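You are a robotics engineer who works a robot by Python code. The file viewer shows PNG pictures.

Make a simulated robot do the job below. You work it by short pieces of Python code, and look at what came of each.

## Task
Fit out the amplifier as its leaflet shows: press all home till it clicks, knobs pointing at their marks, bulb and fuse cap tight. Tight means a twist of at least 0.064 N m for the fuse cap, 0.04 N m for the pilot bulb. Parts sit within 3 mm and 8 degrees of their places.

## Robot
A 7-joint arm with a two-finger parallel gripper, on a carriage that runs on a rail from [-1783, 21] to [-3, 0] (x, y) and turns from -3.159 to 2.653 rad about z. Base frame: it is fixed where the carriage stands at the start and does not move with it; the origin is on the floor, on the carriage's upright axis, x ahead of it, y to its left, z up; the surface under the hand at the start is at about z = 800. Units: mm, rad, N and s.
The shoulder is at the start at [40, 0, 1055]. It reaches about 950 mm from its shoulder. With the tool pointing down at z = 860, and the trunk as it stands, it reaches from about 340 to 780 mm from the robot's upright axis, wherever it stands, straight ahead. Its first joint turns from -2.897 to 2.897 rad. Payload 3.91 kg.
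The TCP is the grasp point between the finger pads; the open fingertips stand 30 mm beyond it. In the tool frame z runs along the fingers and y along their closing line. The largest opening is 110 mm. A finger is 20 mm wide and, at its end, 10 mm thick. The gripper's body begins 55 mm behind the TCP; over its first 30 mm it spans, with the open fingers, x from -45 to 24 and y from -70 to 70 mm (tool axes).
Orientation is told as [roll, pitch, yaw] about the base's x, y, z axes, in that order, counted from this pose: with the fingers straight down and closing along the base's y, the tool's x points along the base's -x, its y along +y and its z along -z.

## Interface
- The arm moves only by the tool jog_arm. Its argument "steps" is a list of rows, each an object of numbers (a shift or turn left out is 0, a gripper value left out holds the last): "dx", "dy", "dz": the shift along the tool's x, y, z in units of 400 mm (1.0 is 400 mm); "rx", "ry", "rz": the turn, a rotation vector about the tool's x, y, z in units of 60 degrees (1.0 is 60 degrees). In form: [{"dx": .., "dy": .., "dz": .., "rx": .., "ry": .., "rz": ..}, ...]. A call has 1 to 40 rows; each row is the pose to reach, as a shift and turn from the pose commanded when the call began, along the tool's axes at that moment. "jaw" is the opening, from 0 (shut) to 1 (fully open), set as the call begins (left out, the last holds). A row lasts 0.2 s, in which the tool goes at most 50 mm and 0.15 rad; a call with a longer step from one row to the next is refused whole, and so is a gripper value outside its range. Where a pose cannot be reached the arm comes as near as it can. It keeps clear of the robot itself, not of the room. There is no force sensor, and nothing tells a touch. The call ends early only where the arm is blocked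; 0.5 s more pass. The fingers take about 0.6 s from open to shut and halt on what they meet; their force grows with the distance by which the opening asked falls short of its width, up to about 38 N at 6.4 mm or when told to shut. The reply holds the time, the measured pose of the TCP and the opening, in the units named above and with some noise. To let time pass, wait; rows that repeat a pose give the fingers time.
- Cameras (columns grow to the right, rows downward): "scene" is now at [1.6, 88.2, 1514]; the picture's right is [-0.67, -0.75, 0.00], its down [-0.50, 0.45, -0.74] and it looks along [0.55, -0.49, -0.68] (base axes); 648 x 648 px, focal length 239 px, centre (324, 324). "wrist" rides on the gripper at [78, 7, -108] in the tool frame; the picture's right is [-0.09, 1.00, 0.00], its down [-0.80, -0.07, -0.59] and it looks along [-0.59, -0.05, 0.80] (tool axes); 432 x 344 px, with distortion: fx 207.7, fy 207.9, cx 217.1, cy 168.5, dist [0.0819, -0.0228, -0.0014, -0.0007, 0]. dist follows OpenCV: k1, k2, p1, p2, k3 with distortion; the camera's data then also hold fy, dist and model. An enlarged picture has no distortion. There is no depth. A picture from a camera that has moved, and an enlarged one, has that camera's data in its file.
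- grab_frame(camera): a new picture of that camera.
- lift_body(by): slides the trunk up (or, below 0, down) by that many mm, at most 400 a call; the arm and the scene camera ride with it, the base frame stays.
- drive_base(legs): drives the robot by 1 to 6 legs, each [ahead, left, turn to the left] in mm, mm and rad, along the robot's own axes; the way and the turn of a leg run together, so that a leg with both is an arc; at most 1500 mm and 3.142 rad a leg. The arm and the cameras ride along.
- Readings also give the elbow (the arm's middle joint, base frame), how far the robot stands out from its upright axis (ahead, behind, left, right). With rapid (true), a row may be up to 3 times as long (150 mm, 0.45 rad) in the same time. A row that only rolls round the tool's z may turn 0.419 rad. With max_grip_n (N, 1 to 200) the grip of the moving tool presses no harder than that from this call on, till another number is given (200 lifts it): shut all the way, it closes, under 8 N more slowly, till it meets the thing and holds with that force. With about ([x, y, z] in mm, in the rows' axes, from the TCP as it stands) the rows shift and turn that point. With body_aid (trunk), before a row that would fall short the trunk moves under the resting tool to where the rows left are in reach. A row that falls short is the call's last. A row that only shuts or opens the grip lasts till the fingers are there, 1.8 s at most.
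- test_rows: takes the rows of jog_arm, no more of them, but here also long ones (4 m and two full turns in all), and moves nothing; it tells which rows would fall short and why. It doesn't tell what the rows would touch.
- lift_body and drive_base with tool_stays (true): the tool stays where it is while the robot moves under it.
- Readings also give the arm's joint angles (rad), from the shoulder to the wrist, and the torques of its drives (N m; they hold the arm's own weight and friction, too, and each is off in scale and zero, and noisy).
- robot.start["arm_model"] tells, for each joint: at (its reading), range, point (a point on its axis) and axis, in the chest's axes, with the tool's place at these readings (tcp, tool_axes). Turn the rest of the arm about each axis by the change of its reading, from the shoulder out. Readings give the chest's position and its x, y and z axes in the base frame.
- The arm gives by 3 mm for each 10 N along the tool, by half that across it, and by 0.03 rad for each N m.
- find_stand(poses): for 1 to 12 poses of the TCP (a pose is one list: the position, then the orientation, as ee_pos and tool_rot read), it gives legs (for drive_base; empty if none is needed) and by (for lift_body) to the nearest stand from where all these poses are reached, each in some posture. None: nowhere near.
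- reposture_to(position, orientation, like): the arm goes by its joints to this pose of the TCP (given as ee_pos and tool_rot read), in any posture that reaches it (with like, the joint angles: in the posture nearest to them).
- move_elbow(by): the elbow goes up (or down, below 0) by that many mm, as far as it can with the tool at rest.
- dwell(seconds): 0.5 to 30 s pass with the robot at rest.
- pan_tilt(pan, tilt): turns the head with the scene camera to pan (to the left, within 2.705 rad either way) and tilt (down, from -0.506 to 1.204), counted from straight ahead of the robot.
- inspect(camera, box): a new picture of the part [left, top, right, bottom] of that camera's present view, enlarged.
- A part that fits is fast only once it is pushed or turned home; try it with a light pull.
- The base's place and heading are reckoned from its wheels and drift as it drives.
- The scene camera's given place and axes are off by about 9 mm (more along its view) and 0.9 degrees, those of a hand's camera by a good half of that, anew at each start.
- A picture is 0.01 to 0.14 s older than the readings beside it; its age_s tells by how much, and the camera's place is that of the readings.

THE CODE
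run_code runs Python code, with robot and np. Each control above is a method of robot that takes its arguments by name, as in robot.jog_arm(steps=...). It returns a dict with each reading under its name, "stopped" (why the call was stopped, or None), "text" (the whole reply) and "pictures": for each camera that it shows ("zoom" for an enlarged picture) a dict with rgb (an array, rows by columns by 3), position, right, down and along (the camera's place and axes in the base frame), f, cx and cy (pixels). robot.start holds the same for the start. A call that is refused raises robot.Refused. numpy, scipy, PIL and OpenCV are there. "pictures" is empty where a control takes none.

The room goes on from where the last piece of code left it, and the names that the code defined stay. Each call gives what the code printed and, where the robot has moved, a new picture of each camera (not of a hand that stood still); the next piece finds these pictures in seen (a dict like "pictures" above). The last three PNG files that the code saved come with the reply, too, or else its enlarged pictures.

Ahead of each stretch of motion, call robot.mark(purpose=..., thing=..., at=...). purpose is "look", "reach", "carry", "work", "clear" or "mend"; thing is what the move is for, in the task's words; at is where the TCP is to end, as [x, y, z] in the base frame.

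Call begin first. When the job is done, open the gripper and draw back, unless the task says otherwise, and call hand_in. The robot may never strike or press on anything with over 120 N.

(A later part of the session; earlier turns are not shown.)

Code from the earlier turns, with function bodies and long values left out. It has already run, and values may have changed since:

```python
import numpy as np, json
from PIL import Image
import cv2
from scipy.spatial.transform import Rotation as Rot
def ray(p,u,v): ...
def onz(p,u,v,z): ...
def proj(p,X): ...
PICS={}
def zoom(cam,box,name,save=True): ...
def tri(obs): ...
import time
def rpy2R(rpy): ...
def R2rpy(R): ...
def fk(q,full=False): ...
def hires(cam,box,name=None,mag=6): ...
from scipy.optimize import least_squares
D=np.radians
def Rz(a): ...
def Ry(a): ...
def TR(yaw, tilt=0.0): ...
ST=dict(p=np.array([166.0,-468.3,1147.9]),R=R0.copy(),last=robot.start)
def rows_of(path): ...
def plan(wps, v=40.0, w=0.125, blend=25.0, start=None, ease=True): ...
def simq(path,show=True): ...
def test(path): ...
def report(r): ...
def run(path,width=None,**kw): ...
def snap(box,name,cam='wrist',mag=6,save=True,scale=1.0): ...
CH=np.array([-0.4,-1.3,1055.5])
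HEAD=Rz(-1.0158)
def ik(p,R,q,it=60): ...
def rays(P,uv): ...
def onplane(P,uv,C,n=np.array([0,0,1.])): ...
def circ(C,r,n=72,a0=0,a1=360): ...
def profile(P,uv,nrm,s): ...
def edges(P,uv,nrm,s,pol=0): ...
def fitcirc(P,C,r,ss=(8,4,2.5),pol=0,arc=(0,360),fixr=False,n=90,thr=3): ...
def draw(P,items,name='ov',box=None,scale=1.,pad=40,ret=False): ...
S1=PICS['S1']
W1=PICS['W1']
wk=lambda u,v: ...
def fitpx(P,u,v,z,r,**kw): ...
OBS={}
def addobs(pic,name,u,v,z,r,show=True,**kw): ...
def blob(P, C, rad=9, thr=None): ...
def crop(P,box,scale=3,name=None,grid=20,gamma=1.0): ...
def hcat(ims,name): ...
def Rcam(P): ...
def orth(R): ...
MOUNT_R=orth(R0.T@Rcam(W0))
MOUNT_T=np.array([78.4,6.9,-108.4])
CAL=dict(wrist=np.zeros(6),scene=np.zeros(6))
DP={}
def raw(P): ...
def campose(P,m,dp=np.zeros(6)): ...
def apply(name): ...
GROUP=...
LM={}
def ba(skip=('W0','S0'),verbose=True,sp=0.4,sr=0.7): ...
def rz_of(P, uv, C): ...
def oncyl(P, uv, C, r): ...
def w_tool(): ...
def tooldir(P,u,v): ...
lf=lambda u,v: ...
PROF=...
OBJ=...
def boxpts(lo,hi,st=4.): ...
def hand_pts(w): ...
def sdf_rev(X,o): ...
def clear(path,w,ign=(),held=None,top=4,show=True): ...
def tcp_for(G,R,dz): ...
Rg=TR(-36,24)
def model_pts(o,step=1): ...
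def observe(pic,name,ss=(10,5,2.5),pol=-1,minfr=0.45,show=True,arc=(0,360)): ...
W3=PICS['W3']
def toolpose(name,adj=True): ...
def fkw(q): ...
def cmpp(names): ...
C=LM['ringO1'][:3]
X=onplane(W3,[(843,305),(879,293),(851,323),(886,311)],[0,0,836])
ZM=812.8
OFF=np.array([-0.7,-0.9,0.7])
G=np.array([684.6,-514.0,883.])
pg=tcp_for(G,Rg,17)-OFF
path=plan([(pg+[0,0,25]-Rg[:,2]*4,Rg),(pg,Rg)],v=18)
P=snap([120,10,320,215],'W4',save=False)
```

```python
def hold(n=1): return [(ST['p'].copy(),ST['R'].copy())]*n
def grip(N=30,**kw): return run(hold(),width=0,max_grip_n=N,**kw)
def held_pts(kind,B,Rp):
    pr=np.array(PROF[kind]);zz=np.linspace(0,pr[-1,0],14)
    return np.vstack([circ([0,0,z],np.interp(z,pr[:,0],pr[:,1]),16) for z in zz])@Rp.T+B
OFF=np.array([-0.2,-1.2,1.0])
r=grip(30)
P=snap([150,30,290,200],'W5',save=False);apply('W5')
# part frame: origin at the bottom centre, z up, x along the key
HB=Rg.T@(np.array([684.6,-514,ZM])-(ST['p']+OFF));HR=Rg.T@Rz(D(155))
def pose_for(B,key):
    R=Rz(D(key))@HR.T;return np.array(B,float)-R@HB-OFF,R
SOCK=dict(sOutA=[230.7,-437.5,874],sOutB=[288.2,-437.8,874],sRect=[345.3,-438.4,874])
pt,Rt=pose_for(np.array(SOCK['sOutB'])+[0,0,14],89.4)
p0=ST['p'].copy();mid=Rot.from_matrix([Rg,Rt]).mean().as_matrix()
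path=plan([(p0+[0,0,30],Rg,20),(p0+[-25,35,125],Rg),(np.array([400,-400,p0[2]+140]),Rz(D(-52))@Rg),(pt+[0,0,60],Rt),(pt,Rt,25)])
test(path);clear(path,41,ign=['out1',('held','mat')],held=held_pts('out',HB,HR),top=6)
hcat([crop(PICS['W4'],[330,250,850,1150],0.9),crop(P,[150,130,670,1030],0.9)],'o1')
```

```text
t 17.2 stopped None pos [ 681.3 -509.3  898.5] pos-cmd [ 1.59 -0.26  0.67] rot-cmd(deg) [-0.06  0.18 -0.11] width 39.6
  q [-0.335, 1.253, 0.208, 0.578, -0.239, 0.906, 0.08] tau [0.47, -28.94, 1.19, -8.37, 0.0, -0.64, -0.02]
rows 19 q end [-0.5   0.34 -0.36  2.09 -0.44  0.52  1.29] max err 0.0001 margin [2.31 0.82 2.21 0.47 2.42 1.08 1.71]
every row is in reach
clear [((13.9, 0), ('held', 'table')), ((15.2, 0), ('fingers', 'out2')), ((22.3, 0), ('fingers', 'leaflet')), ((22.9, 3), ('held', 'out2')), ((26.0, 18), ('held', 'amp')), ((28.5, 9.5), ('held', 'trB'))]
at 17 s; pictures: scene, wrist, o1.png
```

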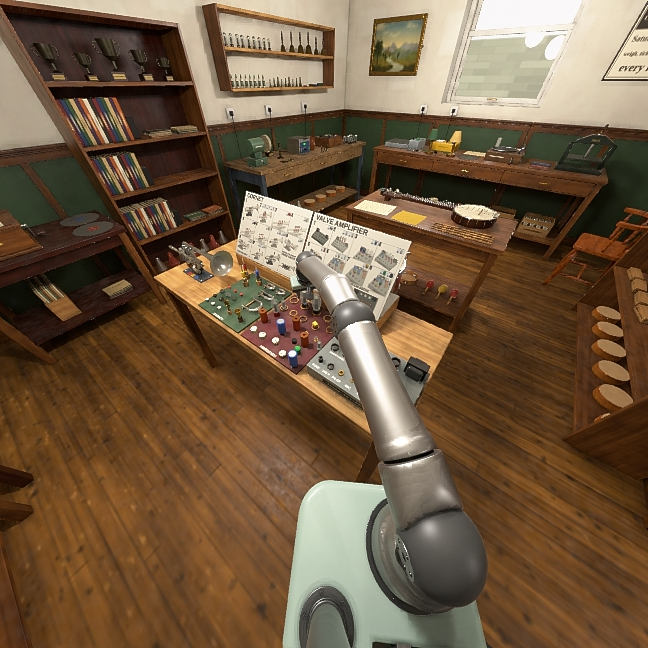

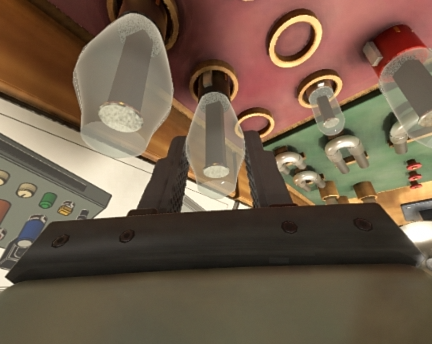

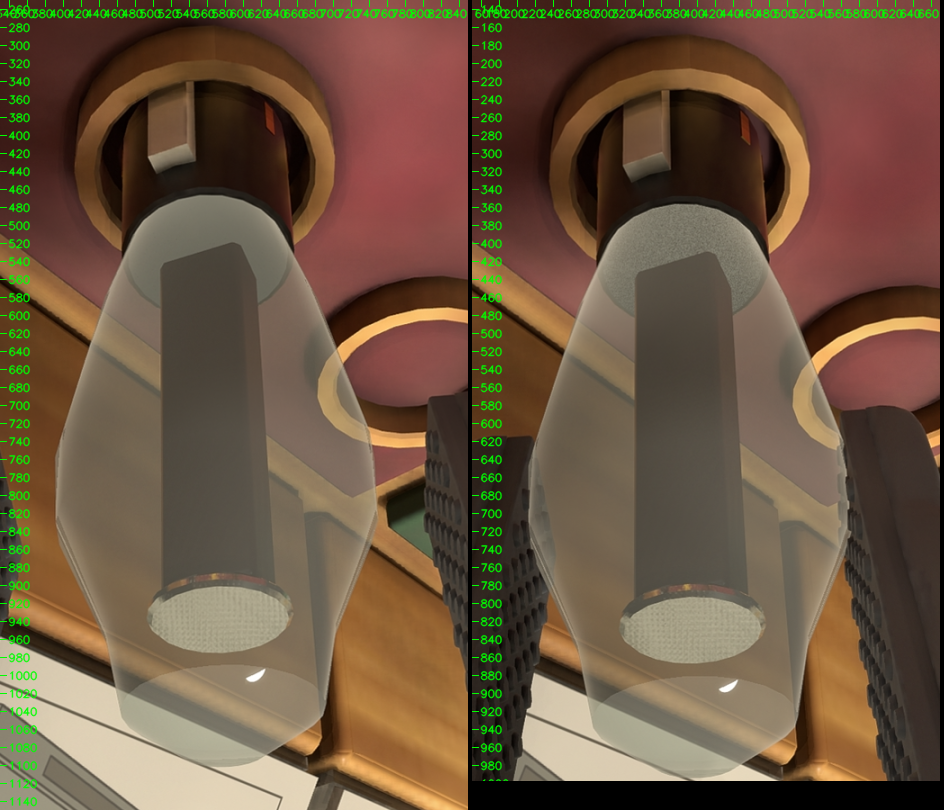

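```python
pt,Rt=pose_for(np.array(SOCK['sOutB'])+[0,0,18],89.4)
path=plan([(p0+[0,0,30],Rg,20),(p0+[-25,35,125],Rg),(np.array([400,-400,p0[2]+140]),Rz(D(-52))@Rg),(pt+[0,0,55],Rt),(pt,Rt,25)])
robot.mark(purpose='carry',thing='output valve',at=pt.tolist())
r=run(path);del OBJ['out1']
P=snap([60,0,380,200],'W6',save=False);apply('W6');cmpp(['W6'])
draw(P,[circ(SOCK[s],16.3) for s in SOCK]+[circ(LM['sV1'][:3],12.5),circ(LM['sV2'][:3],12.5)],'o1',box=[0,0,1900,1260],scale=0.8)
P=snap([335,300,420,385],'S6',cam='scene',scale=2)
```

```text
t 21.5 stopped None pos [ 288.7 -430.3  976.8] pos-cmd [-1.02  0.11 -0.23] rot-cmd(deg) [-0.4   0.08  0.01] width 39.6
  q [-0.48, 0.332, -0.344, 2.091, -0.468, 0.522, 1.309] tau [0.13, -14.93, -1.02, -7.5, -0.19, -0.19, -0.1]
W6 cam-cmd [-2.47 -0.51 -0.26] [-0.41  0.19 -0.05] cam-read [-1.45 -0.61 -0.03] cam-fk [-0.6   0.96  0.05] [-0.01  0.08 -0.  ]
at 21 s; pictures: scene, wrist, o1.png, S6.png
```

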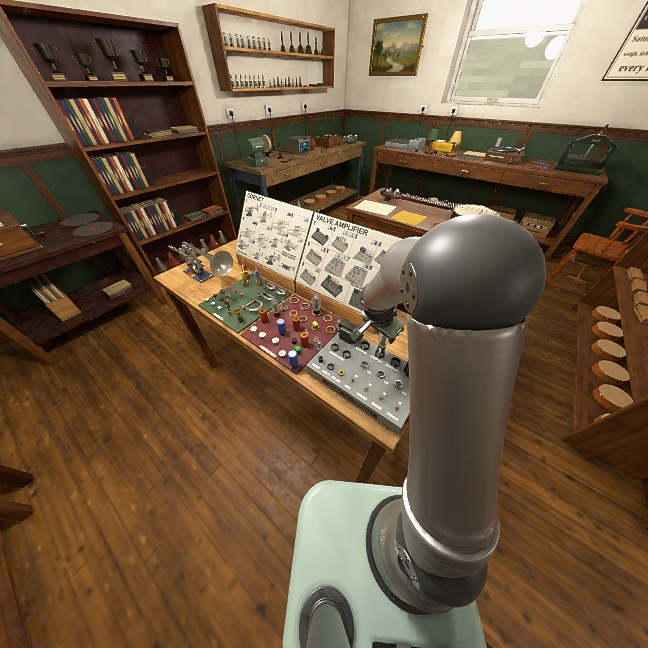

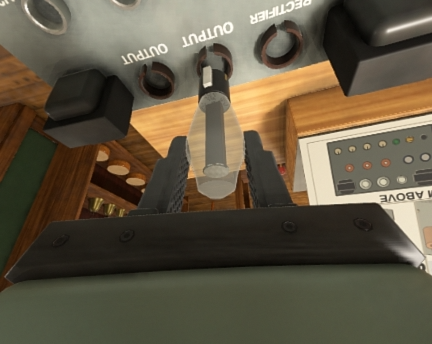

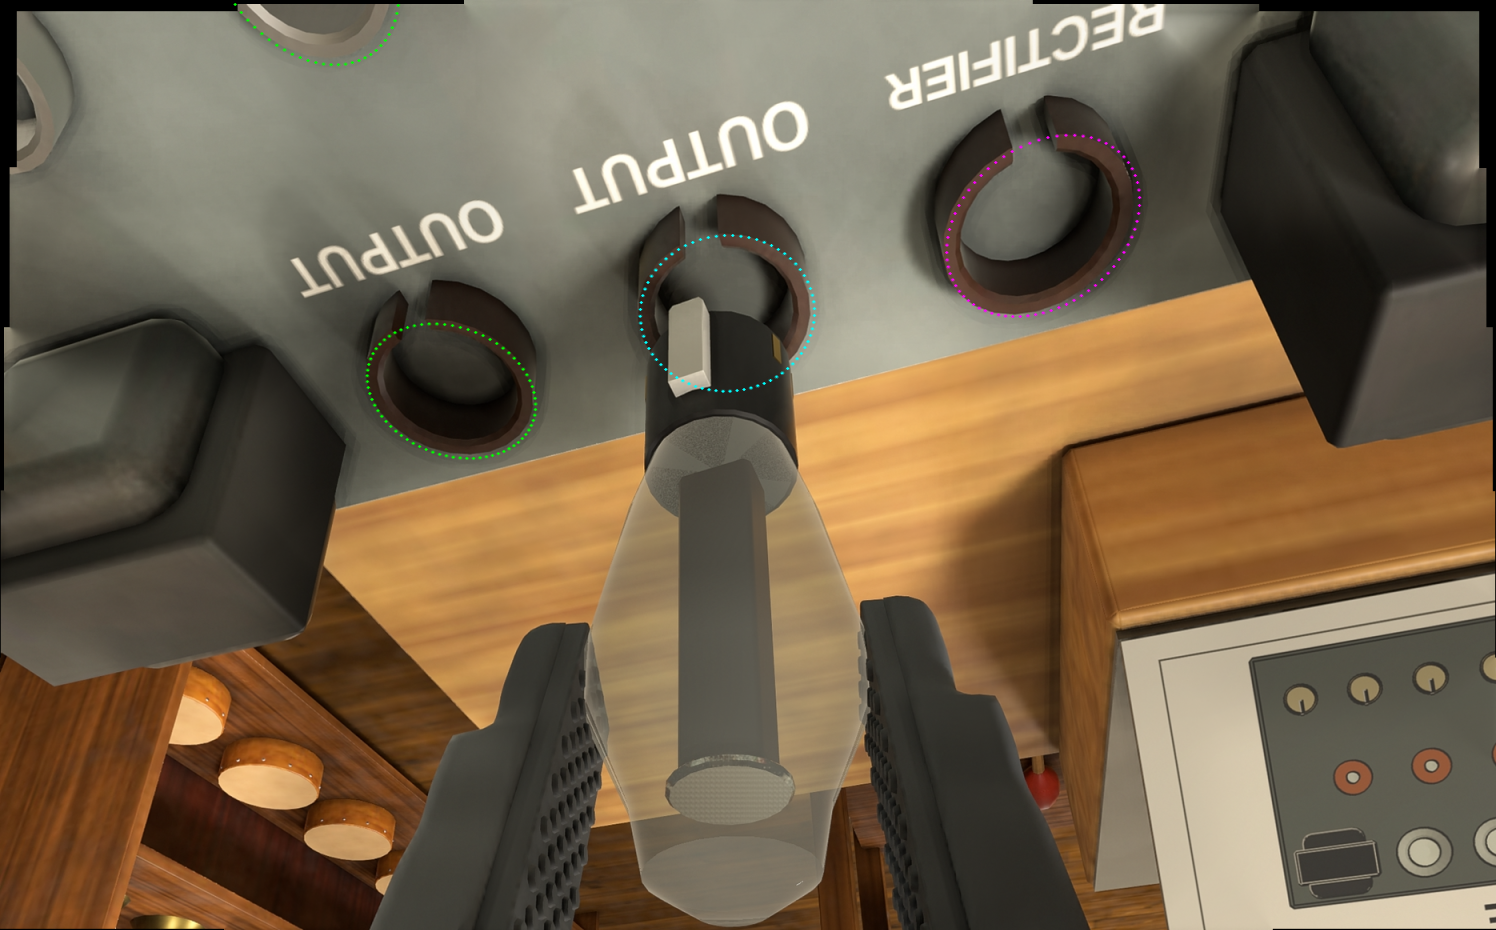

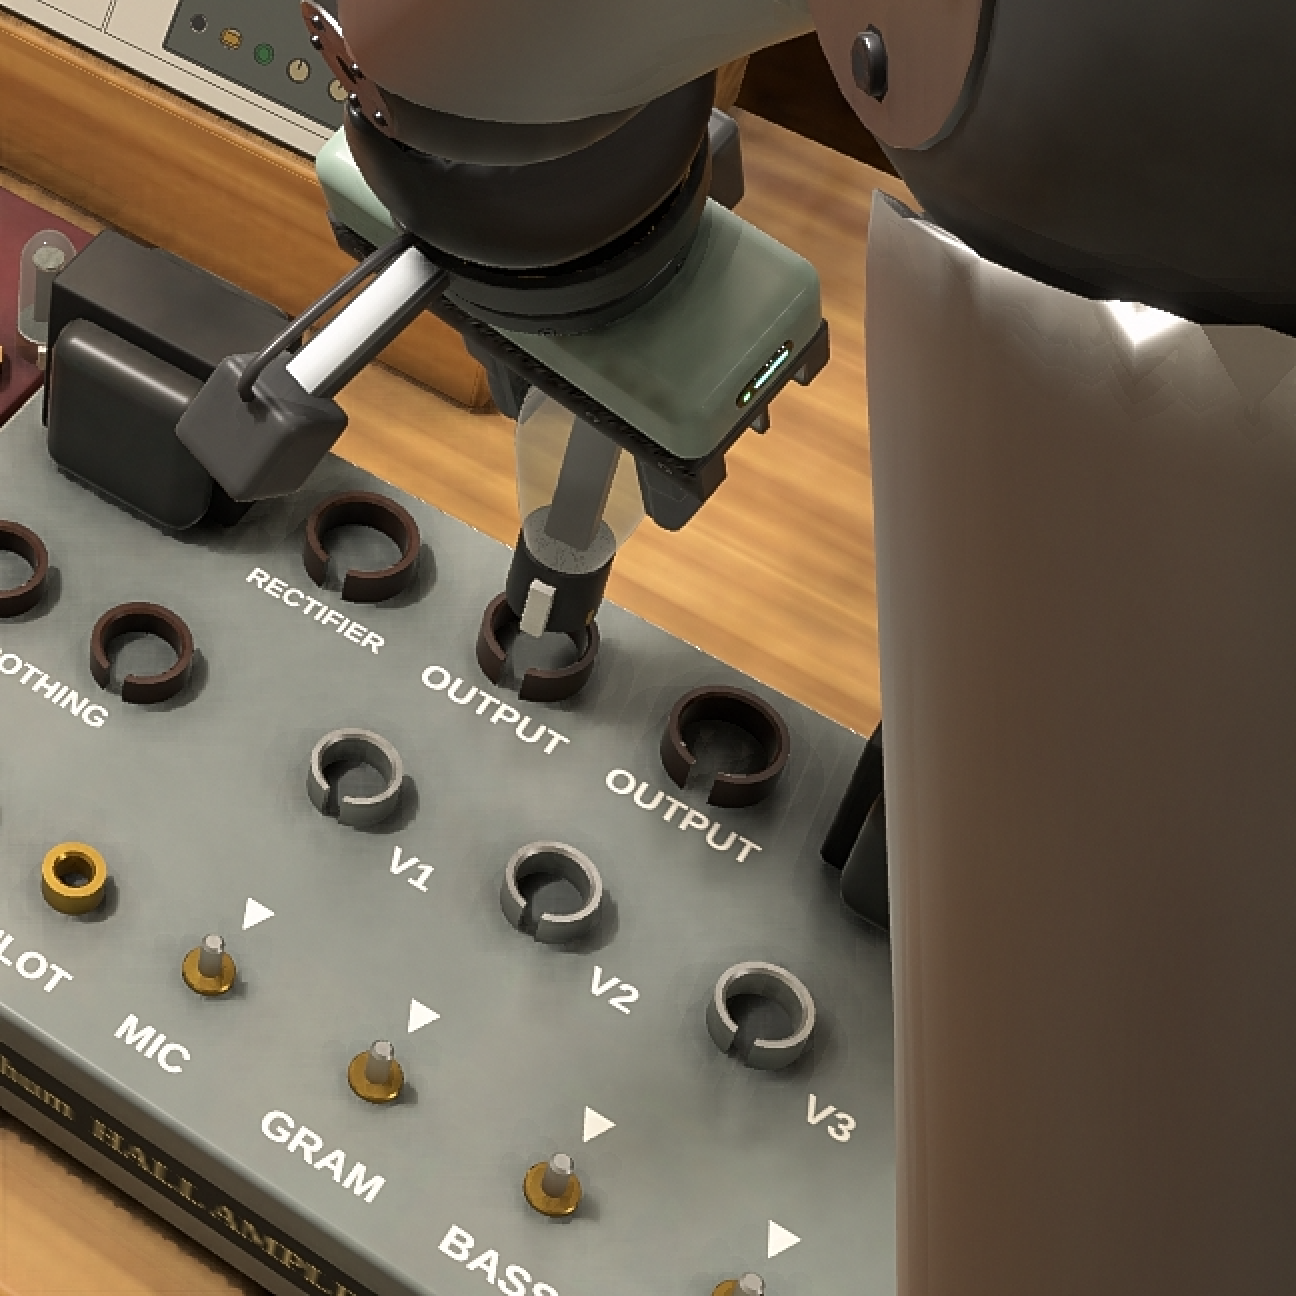

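```python
CH=np.array([0,0,1055.])
def setraw(name):
    # average the three readings of the tool's pose for this picture
    P=PICS[name]
    if P['cam']!='wrist': raw(P);return
    if 'raw0' not in P: P['raw0']=raw(P)
    o,R=P['raw0'];Rt=R@MOUNT_R.T;pc=o-Rt@MOUNT_T;pf,Rf=fkw(P['q'])
    p=0.28*pc+0.32*P['tp']+0.4*pf;Rm=Rot.from_matrix([Rt,P['tR'],Rf]).mean().as_matrix()
    P['raw']=(p+Rm@MOUNT_T,Rm@MOUNT_R);P['diag']=(pc-p,P['tp']-p,pf-p,P['cp']-p)
for k in ['W1','W2','W3','W4','W5','W6']:
    setraw(k);print(k,*PICS[k]['diag'])
def ortho(P,x0,y0,x1,y1,z,res=0.15):
    xs=np.arange(x0,x1,res);ys=np.arange(y0,y1,res);X,Y=np.meshgrid(xs,ys)
    uv=proj(P,np.stack([X.ravel(),Y.ravel(),np.full(X.size,z)],1)).astype(np.float32)
    return cv2.remap(P['rgb'],uv[:,0].reshape(X.shape),uv[:,1].reshape(X.shape),cv2.INTER_CUBIC)
ZA=LM['tBass'][2];print(ZA)
AREF=ortho(S1,115,-475,470,-245,ZA);AX0,AY0,ARES=115,-475,0.15
im=cv2.resize(AREF[:,::-1],None,fx=0.6,fy=0.6,interpolation=cv2.INTER_AREA).copy()
for x in range(120,470,20): cv2.putText(im,str(x),(int(im.shape[1]-(x-115)*4)-12,12),0,0.4,(0,255,0));cv2.line(im,(int(im.shape[1]-(x-115)*4),14),(int(im.shape[1]-(x-115)*4),22),(0,255,0))
for y in range(-460,-245,20): cv2.putText(im,str(y),(0,int((y+475)*4)+4),0,0.4,(0,255,0))
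Image.fromarray(im).save('o1.png');print(PICS['S6']['position'],raw(S1)[0])
```

```text
W1 [-0.25  0.49 -0.3 ] [ 0.11 -0.26 -0.22] [ 0.09 -0.14  0.39] [ 0.11 -0.26 -0.22]
W2 [-0.03 -0.62  0.41] [ 0.12 -0.14  0.17] [-0.08  0.54 -0.42] [ 0.22  1.56 -0.43]
W3 [-0.73 -0.68 -0.27] [0.01 0.71 0.72] [ 0.5  -0.09 -0.38] [ 0.38 -0.24 -1.05]
W4 [ 0.54 -0.52  1.45] [ 0.38  0.52 -0.45] [-0.68 -0.06 -0.65] [-1.11  0.89 -1.02]
W5 [ 0.22 -0.62  1.46] [ 0.11  0.37 -0.54] [-0.25  0.14 -0.59] [-1.48  0.63 -1.21]
W6 [-0.86 -0.33  0.21] [0.59 0.28 0.24] [ 0.13  0.01 -0.34] [1.61 0.18 0.47]
861.3674665170503
[ 145.    64.3 1509.1] [ 145.    64.3 1508.8]
at 21 s; pictures: o1.png
```

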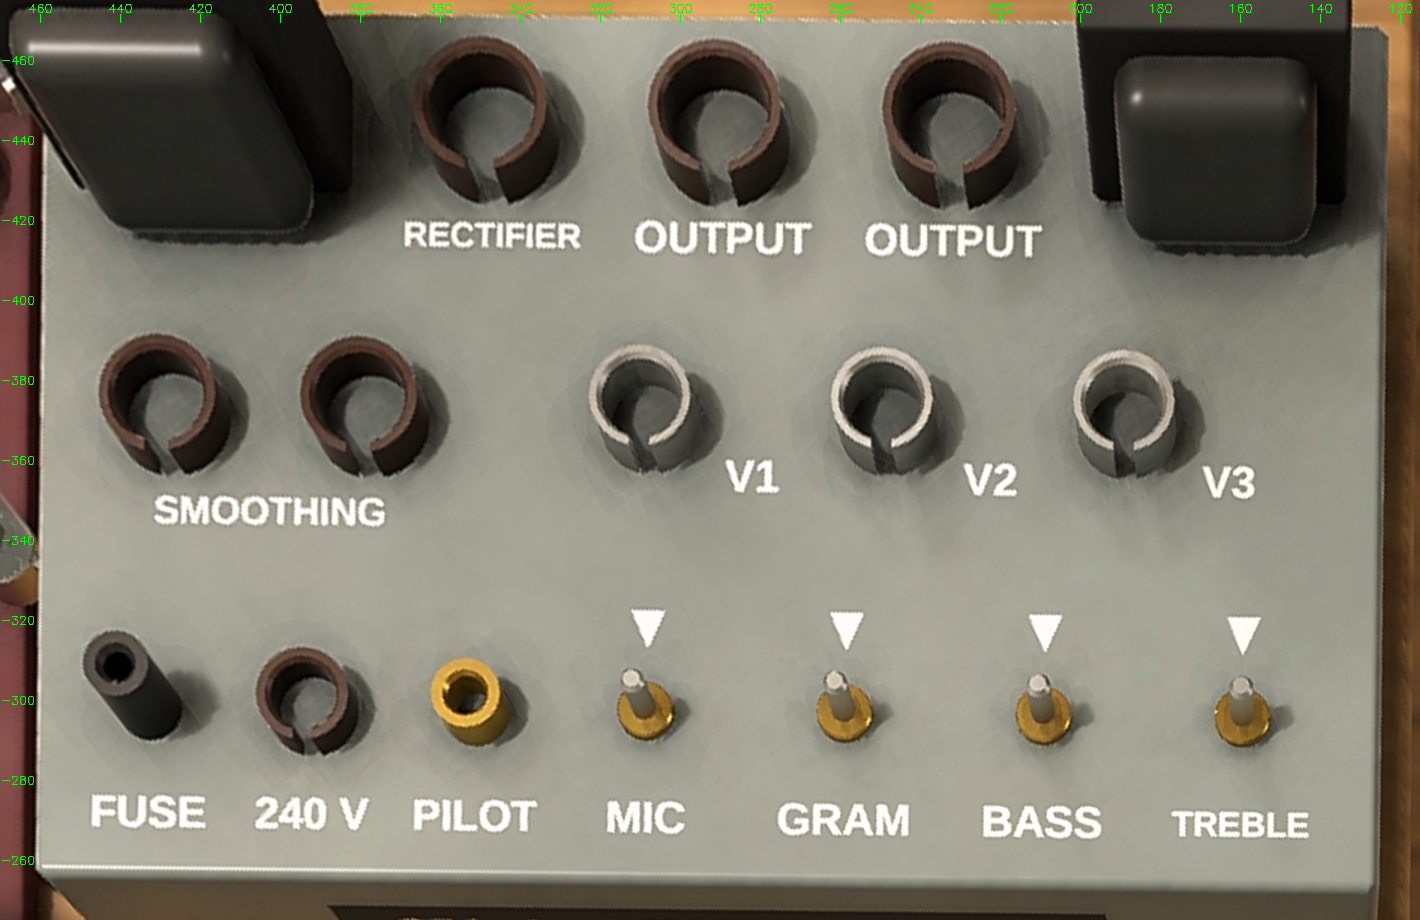

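```python
PATCH=dict(pR1=(358,-416,12,5),pR2=(336,-416,12,5),pB1=(300,-415.5,12,5.5),pB2=(278,-415.5,12,5.5),pA1=(243,-415,12,5.5),pA2=(221,-415,12,5.5),pV1=(282,-356,8,6),pV2=(222,-355,8,6),pV3=(163,-354.5,8,6),pS1=(421,-347.5,11,5.5),pS2=(403,-347.5,10,5.5),pS3=(384,-347,11,5.5),pF=(433,-272,16,6),p240=(392,-272,16,6),pP=(351,-271.5,16,6),pM=(309,-271,12,6),pG=(259,-270.5,17,6),pBa=(210,-270,16,6),pT=(160,-269,18,5.5),pt1=(308,-318.5,6,6),pt2=(258.5,-318,6,6),pt3=(209,-317.3,6,6),pt4=(159,-316.5,6,6))
TPL={}
def gray(im): return im.astype(np.float32).mean(2)
for n,(x,y,a,b) in PATCH.items():
    TPL[n]=(gray(ortho(S1,x-a,y-b,x+a,y+b,ZA)),a,b);LM[n]=np.array([x,y,ZA,1.]);OBS[('S1',n)]=dict(uv=proj(S1,[x,y,ZA])[0],k=None,C=np.array([x,y,ZA]))
GROUP['t']+=list(PATCH)
def match(pic,n,m=3.):
    P=PICS[pic];T,a,b=TPL[n];x,y,z=LM[n][:3]
    X=np.array([[x+i*a,y+j*b,z] for i in(-1,1) for j in(-1,1)]);c=proj(P,X)
    if ((X-P['position'])@P['along']).min()<20 or c.min()<8 or (c[:,0]>P['rgb'].shape[1]-8).any() or (c[:,1]>P['rgb'].shape[0]-8).any(): return None
    I=gray(ortho(P,x-a-m,y-b-m,x+a+m,y+b+m,z))
    if P['cam']=='wrist': I=cv2.GaussianBlur(I,(0,0),1.5)
    S=cv2.matchTemplate(I,T,cv2.TM_CCOEFF_NORMED);_,mx,_,(i,j)=cv2.minMaxLoc(S)
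    if mx<0.88 or i in(0,S.shape[1]-1) or j in(0,S.shape[0]-1): return None
    sub=lambda a,b,c:0.5*(a-c)/(a-2*b+c)
    C=np.array([x-m+(i+sub(*S[j,i-1:i+2]))*0.15,y-m+(j+sub(*S[j-1:j+2,i]))*0.15,z])
    OBS[(pic,n)]=dict(uv=proj(P,C)[0],k=None,C=C);return C-LM[n][:3],mx
def matchall(pic,show=False):
    o={n:match(pic,n) for n in TPL};o={n:v for n,v in o.items() if v}
    if o: print(pic,len(o),'patches, mean shift',np.mean([v[0] for v in o.values()],0)[:2],'sd',np.std([v[0] for v in o.values()],0)[:2])
    return o
for k in ['W1','W2','W3','W4','W5','W6','S6']: apply(k)
for k in ['W1','W6','S6']: matchall(k)
for n,xy,r_ in [('sOutA',(231.3,-437.3),16.3),('sOutB',(288.6,-437.8),16.3),('sRect',(345.6,-438.6),16.3),('sCapA',(375.2,-368.3),14.4),('sCapB',(424.6,-368.6),14.4)]: LM[n]=np.array([*xy,873.3,r_])
for k in ['W1','W6','S1']:
    it=[observe(k,n,ss=(6,3,2) if k[0]=='W' else (2.5,2,1.5),pol=0) for n in (['sOutA','sOutB','sRect']+(['sCapA','sCapB'] if k!='W6' else []))]
    draw(PICS[k],[i for i in it if i is not None],'o_'+k,scale=1.5 if k!='S1' else 3)
```

```text
W1 17 patches, mean shift [ 0.5  -0.28] sd [0.24 0.09]
W6 5 patches, mean shift [-0.12  1.8 ] sd [0.38 0.05]
S6 16 patches, mean shift [-0.02  0.04] sd [0.01 0.02]
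W1 sOutA d [-1.22 -1.05  0.  ] dr -1.13 res 0.51 in 0.68
W1 sOutB d [-0.99 -1.76  0.  ] dr -1.07 res 0.60 in 0.67
W1 sRect d [-0.22 -1.71  0.  ] dr -1.03 res 0.60 in 0.71
W1 sCapA d [-0.6  -2.37  0.  ] dr -1.17 res 0.51 in 0.69
W1 sCapB d [-0.35 -2.67  0.  ] dr -1.16 res 0.51 in 0.68
W6 sOutA d [0.3  0.89 0.  ] dr -0.14 res 0.25 in 0.92
W6 sOutB d [0.03 0.66 0.  ] dr -0.19 res 0.30 in 0.72
W6 sRect d [-0.07  0.74  0.  ] dr -0.18 res 0.26 in 0.89
S1 sOutA d [-0.13 -1.13  0.  ] dr -0.01 res 0.12 in 0.97
S1 sOutB d [ 0.14 -1.29  0.  ] dr 0.01 res 0.12 in 0.92
S1 sRect d [ 0.74 -1.18  0.  ] dr 0.03 res 0.13 in 0.96
S1 sCapA d [0.9 0.1 0. ] dr -0.13 res 0.11 in 0.97
S1 sCapB d [ 0.96 -0.14  0.  ] dr -0.12 res 0.11 in 0.96
at 21 s; pictures: o_W1.png, o_W6.png, o_S1.png
```

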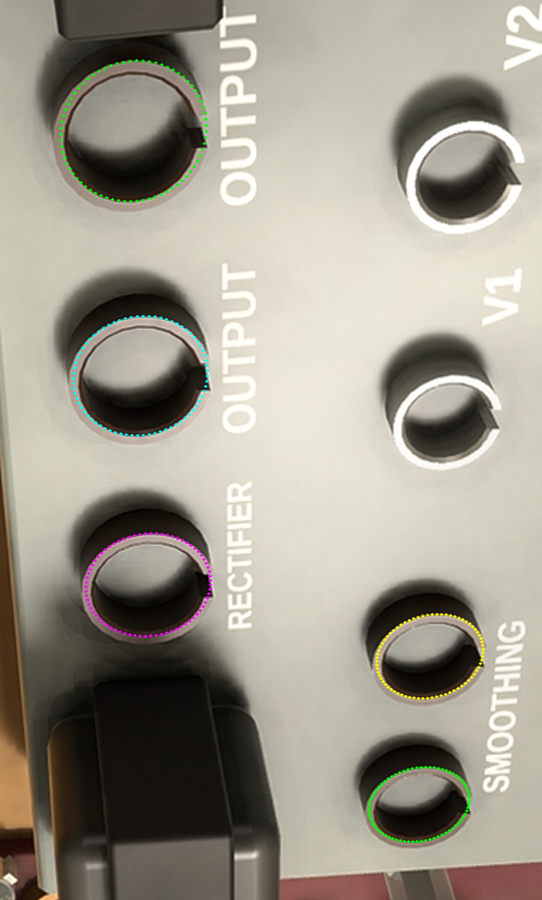

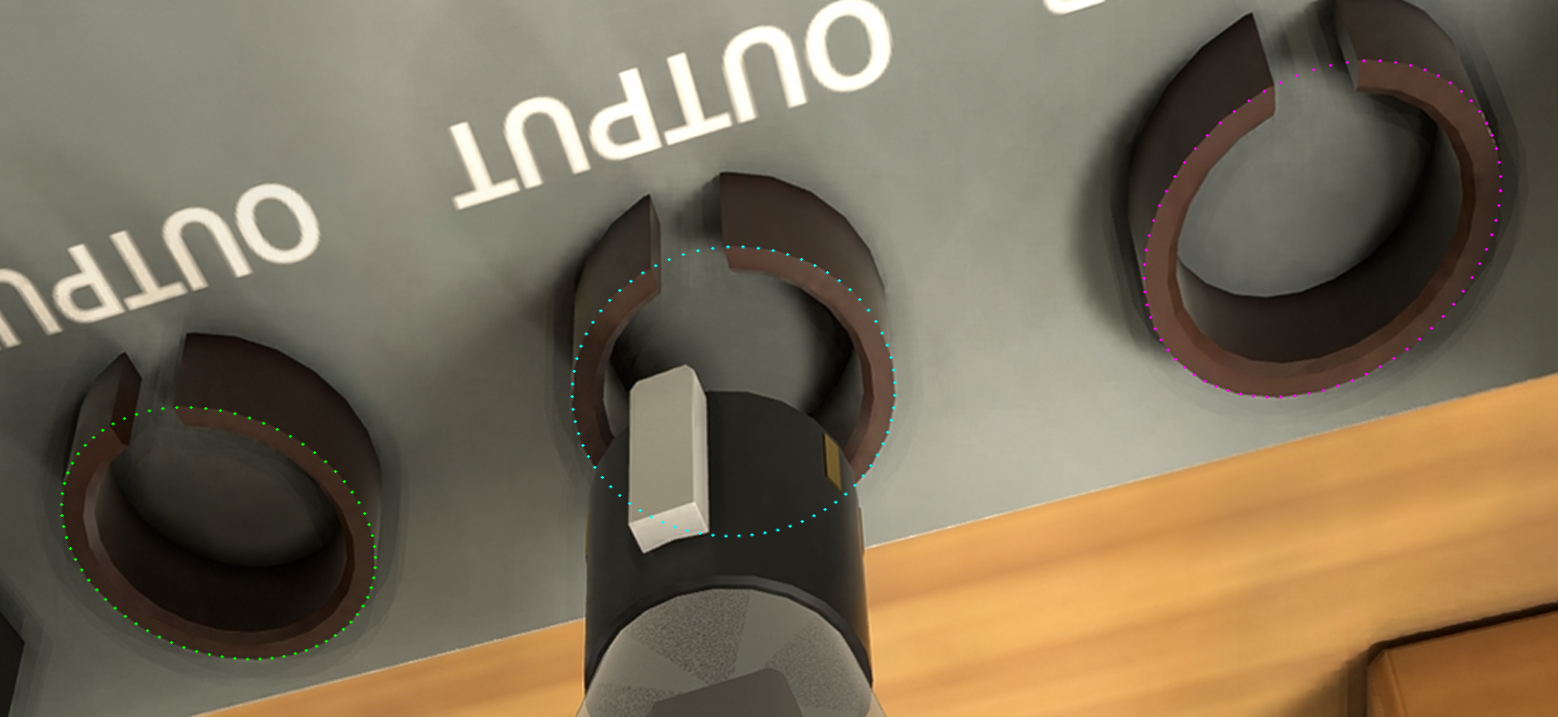

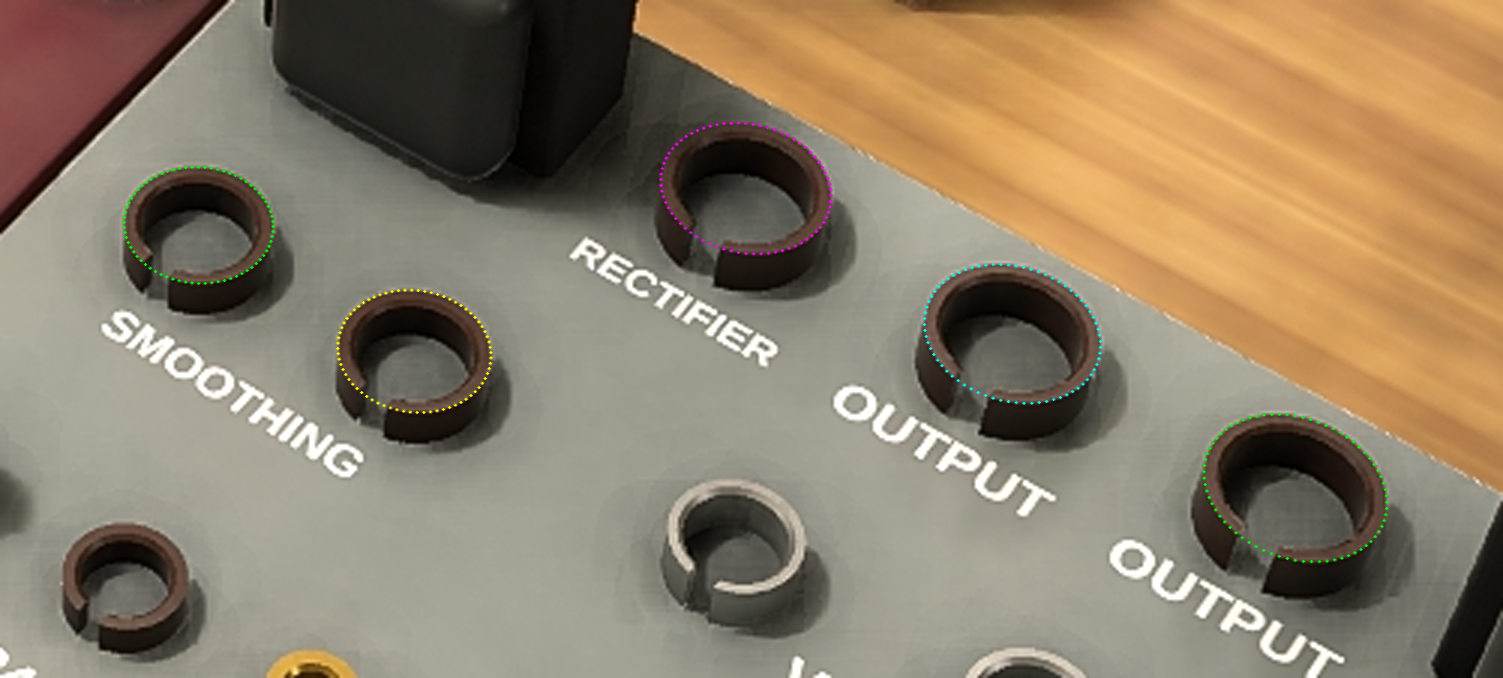

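```python
for n in ['sOutA','sOutB','sRect','sCapA','sCapB']:
    C0=OBS[('S1',n)]['C']+[-0.3,-0.4,0];C,rr,res,fr=fitcirc(W1,C0,LM[n][3]-2.4,ss=(4,2.5,2),pol=1);print(n,C,rr,res,fr)
    OBS[('W1',n)]=dict(uv=proj(W1,C)[0],k=None,C=C)
observe('W4','ringO1',show=False);observe('W5','ringO1');observe('W5','ringE')
t=time.time();ba(verbose=False);print(time.time()-t)
for n in ['sOutA','sOutB','sRect','sCapA','sCapB','sV1','sV2','sV3','pt1','pt4','ringO1','ringO2','ringS1','can2','cap1','knob1']: print(n,LM[n])
```

```text
sOutA [ 231.17 -438.92  873.3 ] 14.101064977532614 0.10883980796105044 0.9555555555555556
sOutB [ 288.83 -439.64  873.3 ] 14.145013951945778 0.1297750862419566 0.9333333333333333
sRect [ 346.57 -440.36  873.3 ] 14.184998863541658 0.18701832630298137 0.9333333333333333
sCapA [ 375.74 -370.68  873.3 ] 12.180253785391358 0.2101693786622293 0.9444444444444444
sCapB [ 425.33 -371.23  873.3 ] 12.254523770665076 0.31484337362972925 0.8
W5 ringO1 d [0.44 1.75 0.  ] dr -0.17 res 0.35 in 0.74
W5 ringE d [-0.01  1.58  0.  ] dr -0.17 res 0.27 in 0.84
cost 22.981383208518054 n 596 267
wrist [ 1.31 -1.    2.28  3.01 -2.63 -1.23] +- [0.24 0.48 0.56 0.95 1.07 1.07]
scene [ -6.58  -1.26 -13.48   0.59  -2.27  -7.17] +- [1.27 0.97 0.93 1.   1.34 1.1 ]
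finger [ 9.76  1.02 29.93] cam in tool [  77.74    8.15 -105.97]
S1 [ 0.01  0.05  0.03 -0.01  0.01  0.01] rms px 0.05 50
S6 [-0.   -0.    0.02 -0.    0.    0.02] rms px 0.03 16
W1 [-0.14  0.13 -0.28 -0.02  0.86 -0.02] rms px 0.06 28
W2 [ 0.41 -0.18  0.69 -0.56 -1.32  0.  ] rms px 0.08 15
W3 [-0.07  0.19 -0.95  0.5   0.65 -0.14] rms px 0.21 3
W4 [-0.11  0.2   0.26 -0.09 -0.13  0.27] rms px 0.10 3
W5 [-0.28 -0.12 -0.08 -0.01  0.19 -0.17] rms px 0.03 2
W6 [ 0.18 -0.27  0.32 -0.21  0.04  0.2 ] rms px 0.07 8
5.236056327819824
sOutA [ 230.59 -438.2   871.     16.47]
sOutB [ 288.53 -438.91  871.     16.42]
sRect [ 346.43 -439.59  871.     16.43]
sCapA [ 377.22 -369.04  868.96   14.43]
sCapB [ 427.14 -369.6   868.96   14.44]
sV1 [ 307.38 -368.23  870.02   12.54]
sV2 [ 247.5  -367.5   870.03   12.58]
sV3 [ 187.57 -366.84  870.02   12.5 ]
pt1 [ 307.98 -317.46  859.41    1.  ]
pt4 [ 158.14 -315.44  859.41    1.  ]
ringO1 [ 685.36 -512.84  818.48   20.42]
ringO2 [ 620.42 -512.16  818.48   20.45]
ringS1 [ 751.06 -448.68  818.48   16.99]
can2 [ 626.92 -392.36  869.53   14.79]
cap1 [ 654.53 -337.74  882.82   12.  ]
knob1 [ 753.09 -278.9   828.11   13.02]
at 21 s; pictures: none, as the robot has not moved
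```

```python
def feat_pts(f,dm,oc):
    # points and tangents of one feature in the part frame; oc = camera in the part frame
    g=lambda v:dm[v] if isinstance(v,str) else v
    b=np.arctan2(oc[1],oc[0]);dist=np.hypot(oc[0],oc[1])
    if f[0]=='c':
        _,z,r_,a0,a1=f[:5];z=g(z);r_=g(r_);n=max(6,int((a1-a0)/5));a=b+D(np.linspace(a0,a1,n))
        return np.stack([r_*np.cos(a),r_*np.sin(a),0*a+z],1),np.stack([-np.sin(a),np.cos(a),0*a],1)
    if f[0]=='s':
        _,z0,z1,r_=f[:4];r_=g(r_);al=np.arccos(min(r_/dist,0.999));z=np.linspace(g(z0),g(z1),10)
        sides=f[4] if len(f)>4 and f[4] else (1,-1)
        X=np.vstack([np.stack([0*z+r_*np.cos(b+s*al),0*z+r_*np.sin(b+s*al),z],1) for s in sides]);return X,np.tile([0,0,1.],(len(X),1))
    if f[0]=='l':
        A=np.array([g(v) if not(isinstance(v,str) and v[0]=='-') else -dm[v[1:]] for v in f[1]],float);B=np.array([g(v) if not(isinstance(v,str) and v[0]=='-') else -dm[v[1:]] for v in f[2]],float)
        t=np.linspace(0.15,0.85,8)[:,None];return A+(B-A)*t,np.tile((B-A)/np.linalg.norm(B-A),(8,1))
def fitpart(views,B,Rp,dm,free=(),sB=(3,3,3),sR=(2,2,5),ss=(8,5,3,2),show=None,scale=None):
    # views: {picture: [features]}; sR in degrees about base x,y,z
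    x=np.r_[np.zeros(6),[dm[k] for k in free]];d0=x[6:].copy();B=np.array(B,float)
    def un(x): return B+x[:3],Rot.from_rotvec(D(x[3:6])).as_matrix()@Rp,{**dm,**dict(zip(free,x[6:]))}
    def pts(x,pic):
        b,R,d=un(x);P=PICS[pic];oc=R.T@(P['position']-b);L=[feat_pts(f,d,oc) for f in views[pic]]
        return np.vstack([l[0] for l in L])@R.T+b,np.vstack([l[1] for l in L])@R.T
    for s in ss:
        E={}
        for pic in views:
            P=PICS[pic];X,T=pts(x,pic);uv=proj(P,X);t=proj(P,X+0.05*T)-uv;nr=np.stack([t[:,1],-t[:,0]],1);nr/=np.linalg.norm(nr,axis=1)[:,None]
            e,m=edges(P,uv,nr,s if P['cam']=='wrist' else max(1.5,s/3));E[pic]=(e,nr,(m>2.0)*1.0)
        def f(x):
            R=[]
            for pic in views:
                e,nr,ok=E[pic];r_=((proj(PICS[pic],pts(x,pic)[0])-e)*nr).sum(1)*ok
                sg=(0.7 if PICS[pic]['cam']=='wrist' else 0.35)*max(1,s/3);r_=r_/sg;R.append(0.4*r_/np.sqrt(np.sqrt(1+r_**2)*np.sqrt(1+(r_/3)**2)))
            return np.r_[np.concatenate(R),x[:3]/sB,x[3:6]/sR,(x[6:]-d0)/1.0]
        so=least_squares(f,x,method='lm');x=so.x
    b,R,d=un(x);cov=np.sqrt(np.diag(np.linalg.inv(so.jac.T@so.jac)))
    txt=''
    for pic in views:
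        e,nr,ok=E[pic];r_=np.abs(((proj(PICS[pic],pts(x,pic)[0])-e)*nr).sum(1));txt+=' %s med %.2f in %.2f;'%(pic,np.median(r_),((r_<1)*ok).mean())
    print('B',b,'+-',cov[:3],'axis lean(deg x,y)',np.degrees(R[:2,2]),'+-',cov[3:5],'key %.1f'%(np.degrees(np.arctan2(R[1,0],R[0,0]))%360),'+-%.1f'%cov[5],{k:round(float(d[k]),2) for k in free},txt)
    if show:
        ims=[]
        for pic in views:
            X=pts(x,pic)[0];u=proj(PICS[pic],X);sc=scale or min(6,620/(np.ptp(u[:,1])+60),620/(np.ptp(u[:,0])+60))
            ims.append(draw(PICS[pic],[X],scale=sc,pad=30,ret=True))
        hcat(ims,show)
    return b,R,d
ZM=811.5;ZA=859.4
DM_out=dict(rb=12.8,hb=25,rg=11.8,kx=15.8,kw=3.0,k0=1.,k1=21.,rt=12,ht=98.5)
KEYF=[('l',('kx','kw',8),('kx','kw','k1')),('l',('kx','-kw',8),('kx','-kw','k1')),('l',('kx','kw','k1'),('kx','-kw','k1'))]
F_top=[('c','hb','rg',-60,60),('s',10,23,'rb'),('c','ht','rt',-60,60),('c','ht','rt',120,240)]
b,R,d=fitpart({'W3':F_top+KEYF,'W4':F_top[:3]+KEYF,'W2':F_top,'S1':[('c','hb','rg',-60,60),('s',10,23,'rb'),('c','ht','rt',120,240)]},[685.36,-512.84,ZM],Rz(D(155)),DM_out,free=['rb','hb','rg','kx','kw','k1','rt','ht'],sB=(1,1,0.01),sR=(0.05,0.05,4),show='o1')
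```

```text
B [ 685.34 -512.83  811.5 ] +- [0.17 0.14 0.01] axis lean(deg x,y) [-0. -0.] +- [0.04 0.05] key 158.7 +-0.8 {'rb': 12.98, 'hb': 24.95, 'rg': 11.98, 'kx': 14.63, 'kw': 3.62, 'k1': 21.53, 'rt': 12.01, 'ht': 98.77}  W3 med 0.60 in 0.85; W4 med 0.34 in 0.92; W2 med 0.47 in 0.86; S1 med 0.38 in 0.88;
at 21 s; pictures: o1.png
```

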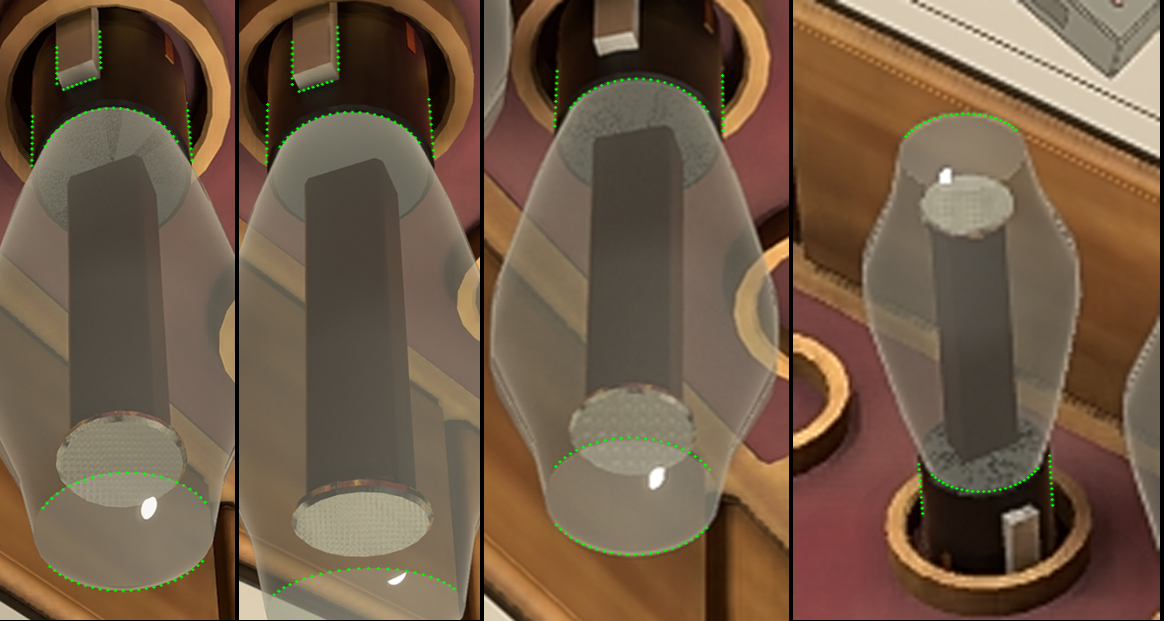

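```python
DM_out=dict(rb=12.97,hb=25,rg=11.97,rt=12,ht=98.8)
pw,Rw=toolpose('W6')
FW=[('c','hb','rg',-60,60),('s',2,23,'rb'),('c','ht','rt',-50,50),('c',0,'rb',-70,70)]
FS=[('c','hb','rg',-70,70),('s',2,23,'rb'),('c',0,'rb',-70,70)]
b,R,d=fitpart({'W6':FW,'S6':FS},pw+Rw@HB,Rw@HR,DM_out,sB=(2,2,2),sR=(1,1,4),ss=(12,8,5,3,2),show='o1')
print('prior',pw+Rw@HB,'socket',LM['sOutB'],'d',b-LM['sOutB'][:3])
crop(PICS['W6'],[780,220,1040,530],3.5,'o2',gamma=0.6);
```

```text
B [ 287.55 -436.95  889.75] +- [0.06 0.14 0.24] axis lean(deg x,y) [-0.23  0.76] +- [0.17 0.1 ] key 89.4 +-4.0 {}  W6 med 0.36 in 0.88; S6 med 0.16 in 0.93;
prior [ 286.8  -437.69  890.92] socket [ 288.53 -438.91  871.     16.42] d [-0.98  1.96 18.76]
at 21 s; pictures: o1.png, o2.png
```

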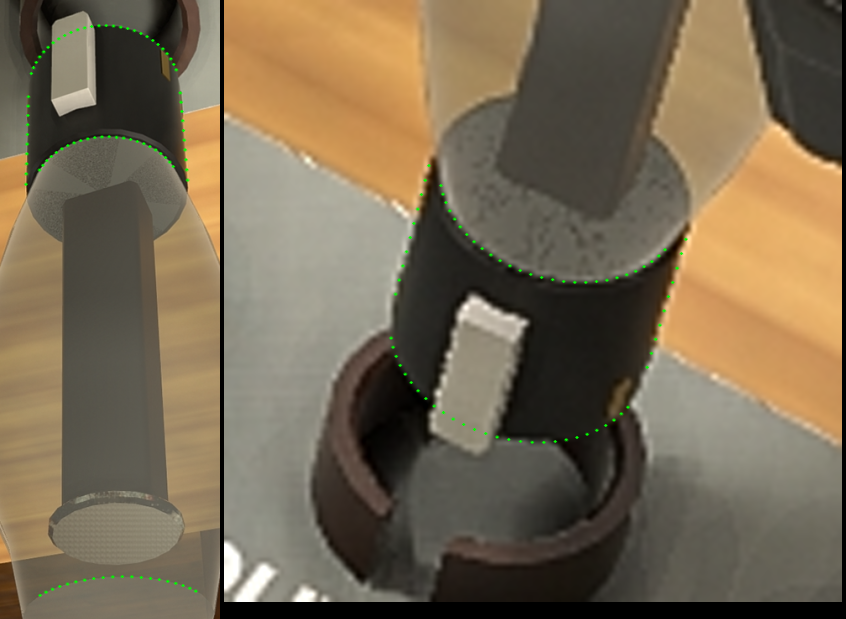

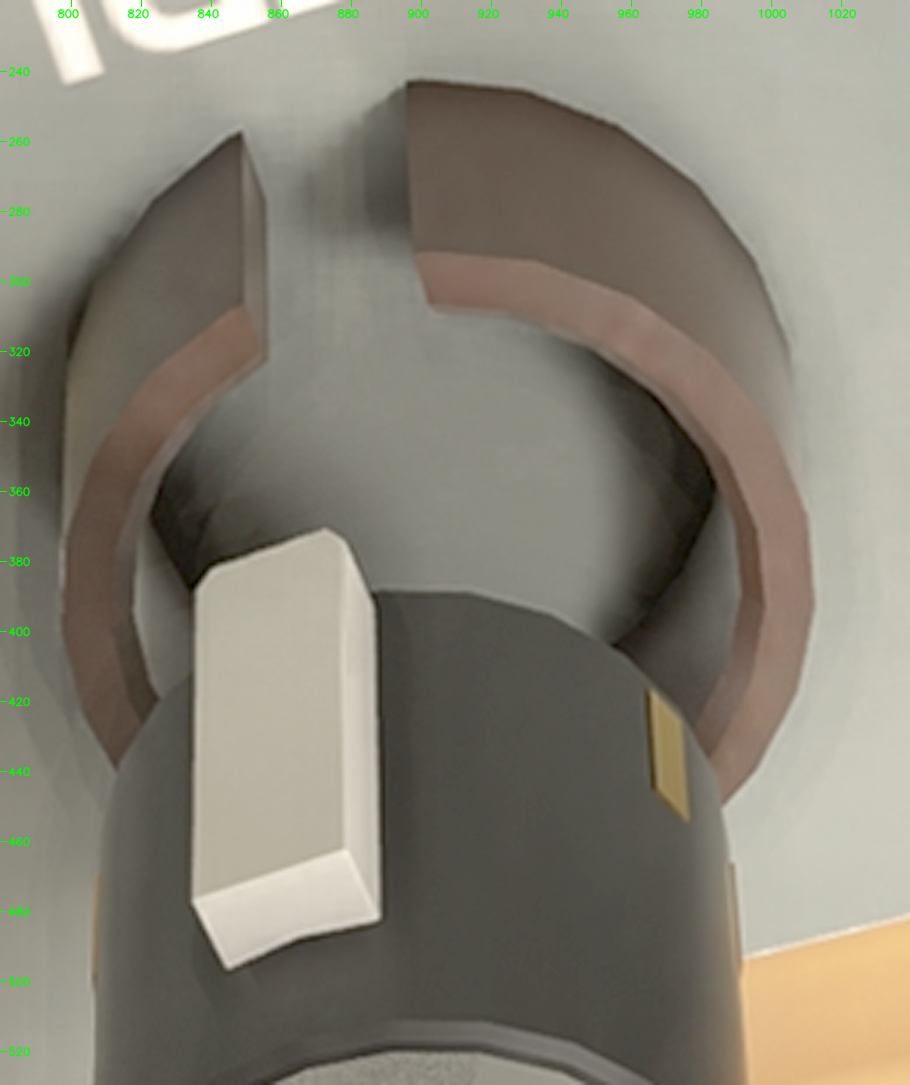

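```python
W6=PICS['W6']
def bearing(v): return np.degrees(np.arctan2(v[...,1],v[...,0]))%360
Xs=onplane(W6,[(849.5,306),(898,292),(856,321),(902,307)],LM['sOutB'][:3])-LM['sOutB'][:3];print(Xs,bearing(Xs[:2].mean(0)),bearing(Xs[2:].mean(0)),np.linalg.norm(Xs[0]-Xs[1]))
for z in (19,20,21):
    Xk=onplane(W6,[(834.5,477),(878,462),(845,496.5),(888.5,482)],b+R[:,2]*z)-(b+R[:,2]*z);print(z,np.linalg.norm(Xk,axis=1),bearing(Xk[:2].mean(0)),bearing(Xk[2:].mean(0)),np.linalg.norm(Xk[0]-Xk[1]))
print(bearing(LM['sRect'][:3]-LM['sOutA'][:3]))
```

```text
[[-3.36 16.05  0.  ]
 [ 3.84 15.94  0.  ]
 [-3.2  13.63  0.  ]
 [ 3.73 13.65  0.  ]] 89.13431276907257 88.88542662795831 7.198376743673646
19 [16.27 16.36 13.07 13.19] 93.33447260926293 92.7843796908335 5.9453245988349055
20 [16.93 17.13 13.75 13.99] 92.3262644658341 91.56985252221088 5.900446609510501
21 [17.61 17.9  14.43 14.78] 91.40256511594644 90.48474212331999 5.85556862018604
359.3161923008827
at 21 s; pictures: none, as the robot has not moved
```

```python
def setkey(R,key):
    return Rot.from_rotvec(R[:,2]*D(key-bearing(R[:,0]))).as_matrix()@R
HELD={}
def set_held(pic,b,R):
    # remember the part relative to the COMMANDED pose of that picture, and relative to the true tool
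    P=PICS[pic];HELD['cB']=P['cR'].T@(b-P['cp']);HELD['cR']=P['cR'].T@R
    pw,Rw=toolpose(pic);HELD['B']=Rw.T@(b-pw);HELD['R']=Rw.T@R
def cmd_for(B,key):
    R=Rz(D(key))@HELD['cR'].T;return np.array(B,float)-R@HELD['cB'],R
def locate(pic,circles=(),show=True):
    # pose of one picture from the known landmarks
    P=PICS[pic];setraw(pic);DP[pic]=np.zeros(6);apply(pic)
    for rnd in range(2):
        for k in [k for k in OBS if k[0]==pic]: del OBS[k]
        for n in TPL: match(pic,n,m=3. if rnd==0 else 1.2)
        for n in circles:
            observe(pic,n,ss=((12,6,3) if rnd==0 else (4,2.5)) if P['cam']=='wrist' else (2.5,2,1.5),pol=0 if n[:2] in('sO','sR','sC','sP','sF') else -1,show=False)
        L=[(k[1],v) for k,v in OBS.items() if k[0]==pic]
        if not L: print(pic,'no landmarks');return P
        X=np.array([LM[n][:3] for n,v in L]);UV=np.array([v['uv'] for n,v in L]);K=np.array([v['k'] or 0 for n,v in L]);RR=np.array([LM[n][3] for n,v in L])
        def f(dp,det=False):
            o,Rc=campose(P,CAL[P['cam']],dp);c=(X-o)@Rc;e=P['f']*c[:,:2]/c[:,2:]+[P['cx'],P['cy']]-UV
            e2=e/np.hypot(0.25,0.05*P['f']/c[:,2])[:,None]
            if det: return e*c[:,2:]/P['f']
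            return np.r_[(e2/np.sqrt(np.sqrt(1+(e2/2)**2))).ravel(),np.where(K>0,(K*np.abs(X[:,2]-o[2])-RR)/0.12,0),dp[:3]/0.45,dp[3:]/0.8]
        DP[pic]=least_squares(f,DP[pic],method='lm').x;apply(pic)
    if show:
        print(pic,len(L),'marks, rms mm %.2f'%np.sqrt((f(DP[pic],True)**2).mean()),'dp',DP[pic],end=' ')
        if P['cam']=='wrist':
            pw,Rw=toolpose(pic);print('true-cmd',pw-P['cp'],np.degrees(Rot.from_matrix(Rw@P['cR'].T).as_rotvec()))
        else: print()
    return P
KEY=89.3
R=setkey(R,93.1);set_held('W6',b,R)
pt,Rt=cmd_for(LM['sOutB'][:3]+[0,0,2.],KEY)
robot.mark(purpose='carry',thing='output valve',at=pt.tolist())
r=run(plan([(pt,Rt)],v=12))
snap([120,10,320,200],'W7',save=False);locate('W7',['sOutA','sRect'])
snap([335,300,420,385],'S7',cam='scene',save=False);locate('S7')
pw,Rw=toolpose('W7')
b,R,d=fitpart({'W7':FW,'S7':FS},pw+Rw@HELD['B'],Rw@HELD['R'],DM_out,sB=(.5,.5,.5),sR=(.5,.5,4),ss=(5,3,2),show='o1');print(b-LM['sOutB'][:3])
u=proj(PICS['W7'],b)[0];crop(PICS['W7'],[u[0]-130,u[1]-170,u[0]+130,u[1]+130],3,'o2',gamma=0.6);
```

```text
t 22.6 stopped None pos [ 291.5 -434.2  960.2] pos-cmd [ 0.09 -0.5  -0.14] rot-cmd(deg) [-0.16  0.14  0.06] width 39.6
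  q [-0.478, 0.384, -0.346, 2.063, -0.438, 0.534, 1.351] tau [0.03, -15.05, -1.04, -7.06, -0.2, -0.12, -0.08]
W7 5 marks, rms mm 0.03 dp [-0.66  0.22  1.02 -0.12  1.04  0.86] true-cmd [-1.11 -0.39  1.35] [-0.18  0.15  0.07]
S7 15 marks, rms mm 0.02 dp [-0.11  0.14  0.08  0.05  0.07 -0.05] 
B [ 288.88 -438.57  874.39] +- [0.06 0.11 0.2 ] axis lean(deg x,y) [-0.02 -0.29] +- [0.15 0.1 ] key 89.4 +-4.0 {}  W7 med 0.36 in 0.88; S7 med 0.21 in 0.92;
[0.34 0.33 3.39]
at 23 s; pictures: scene, wrist, o1.png, o2.png
```

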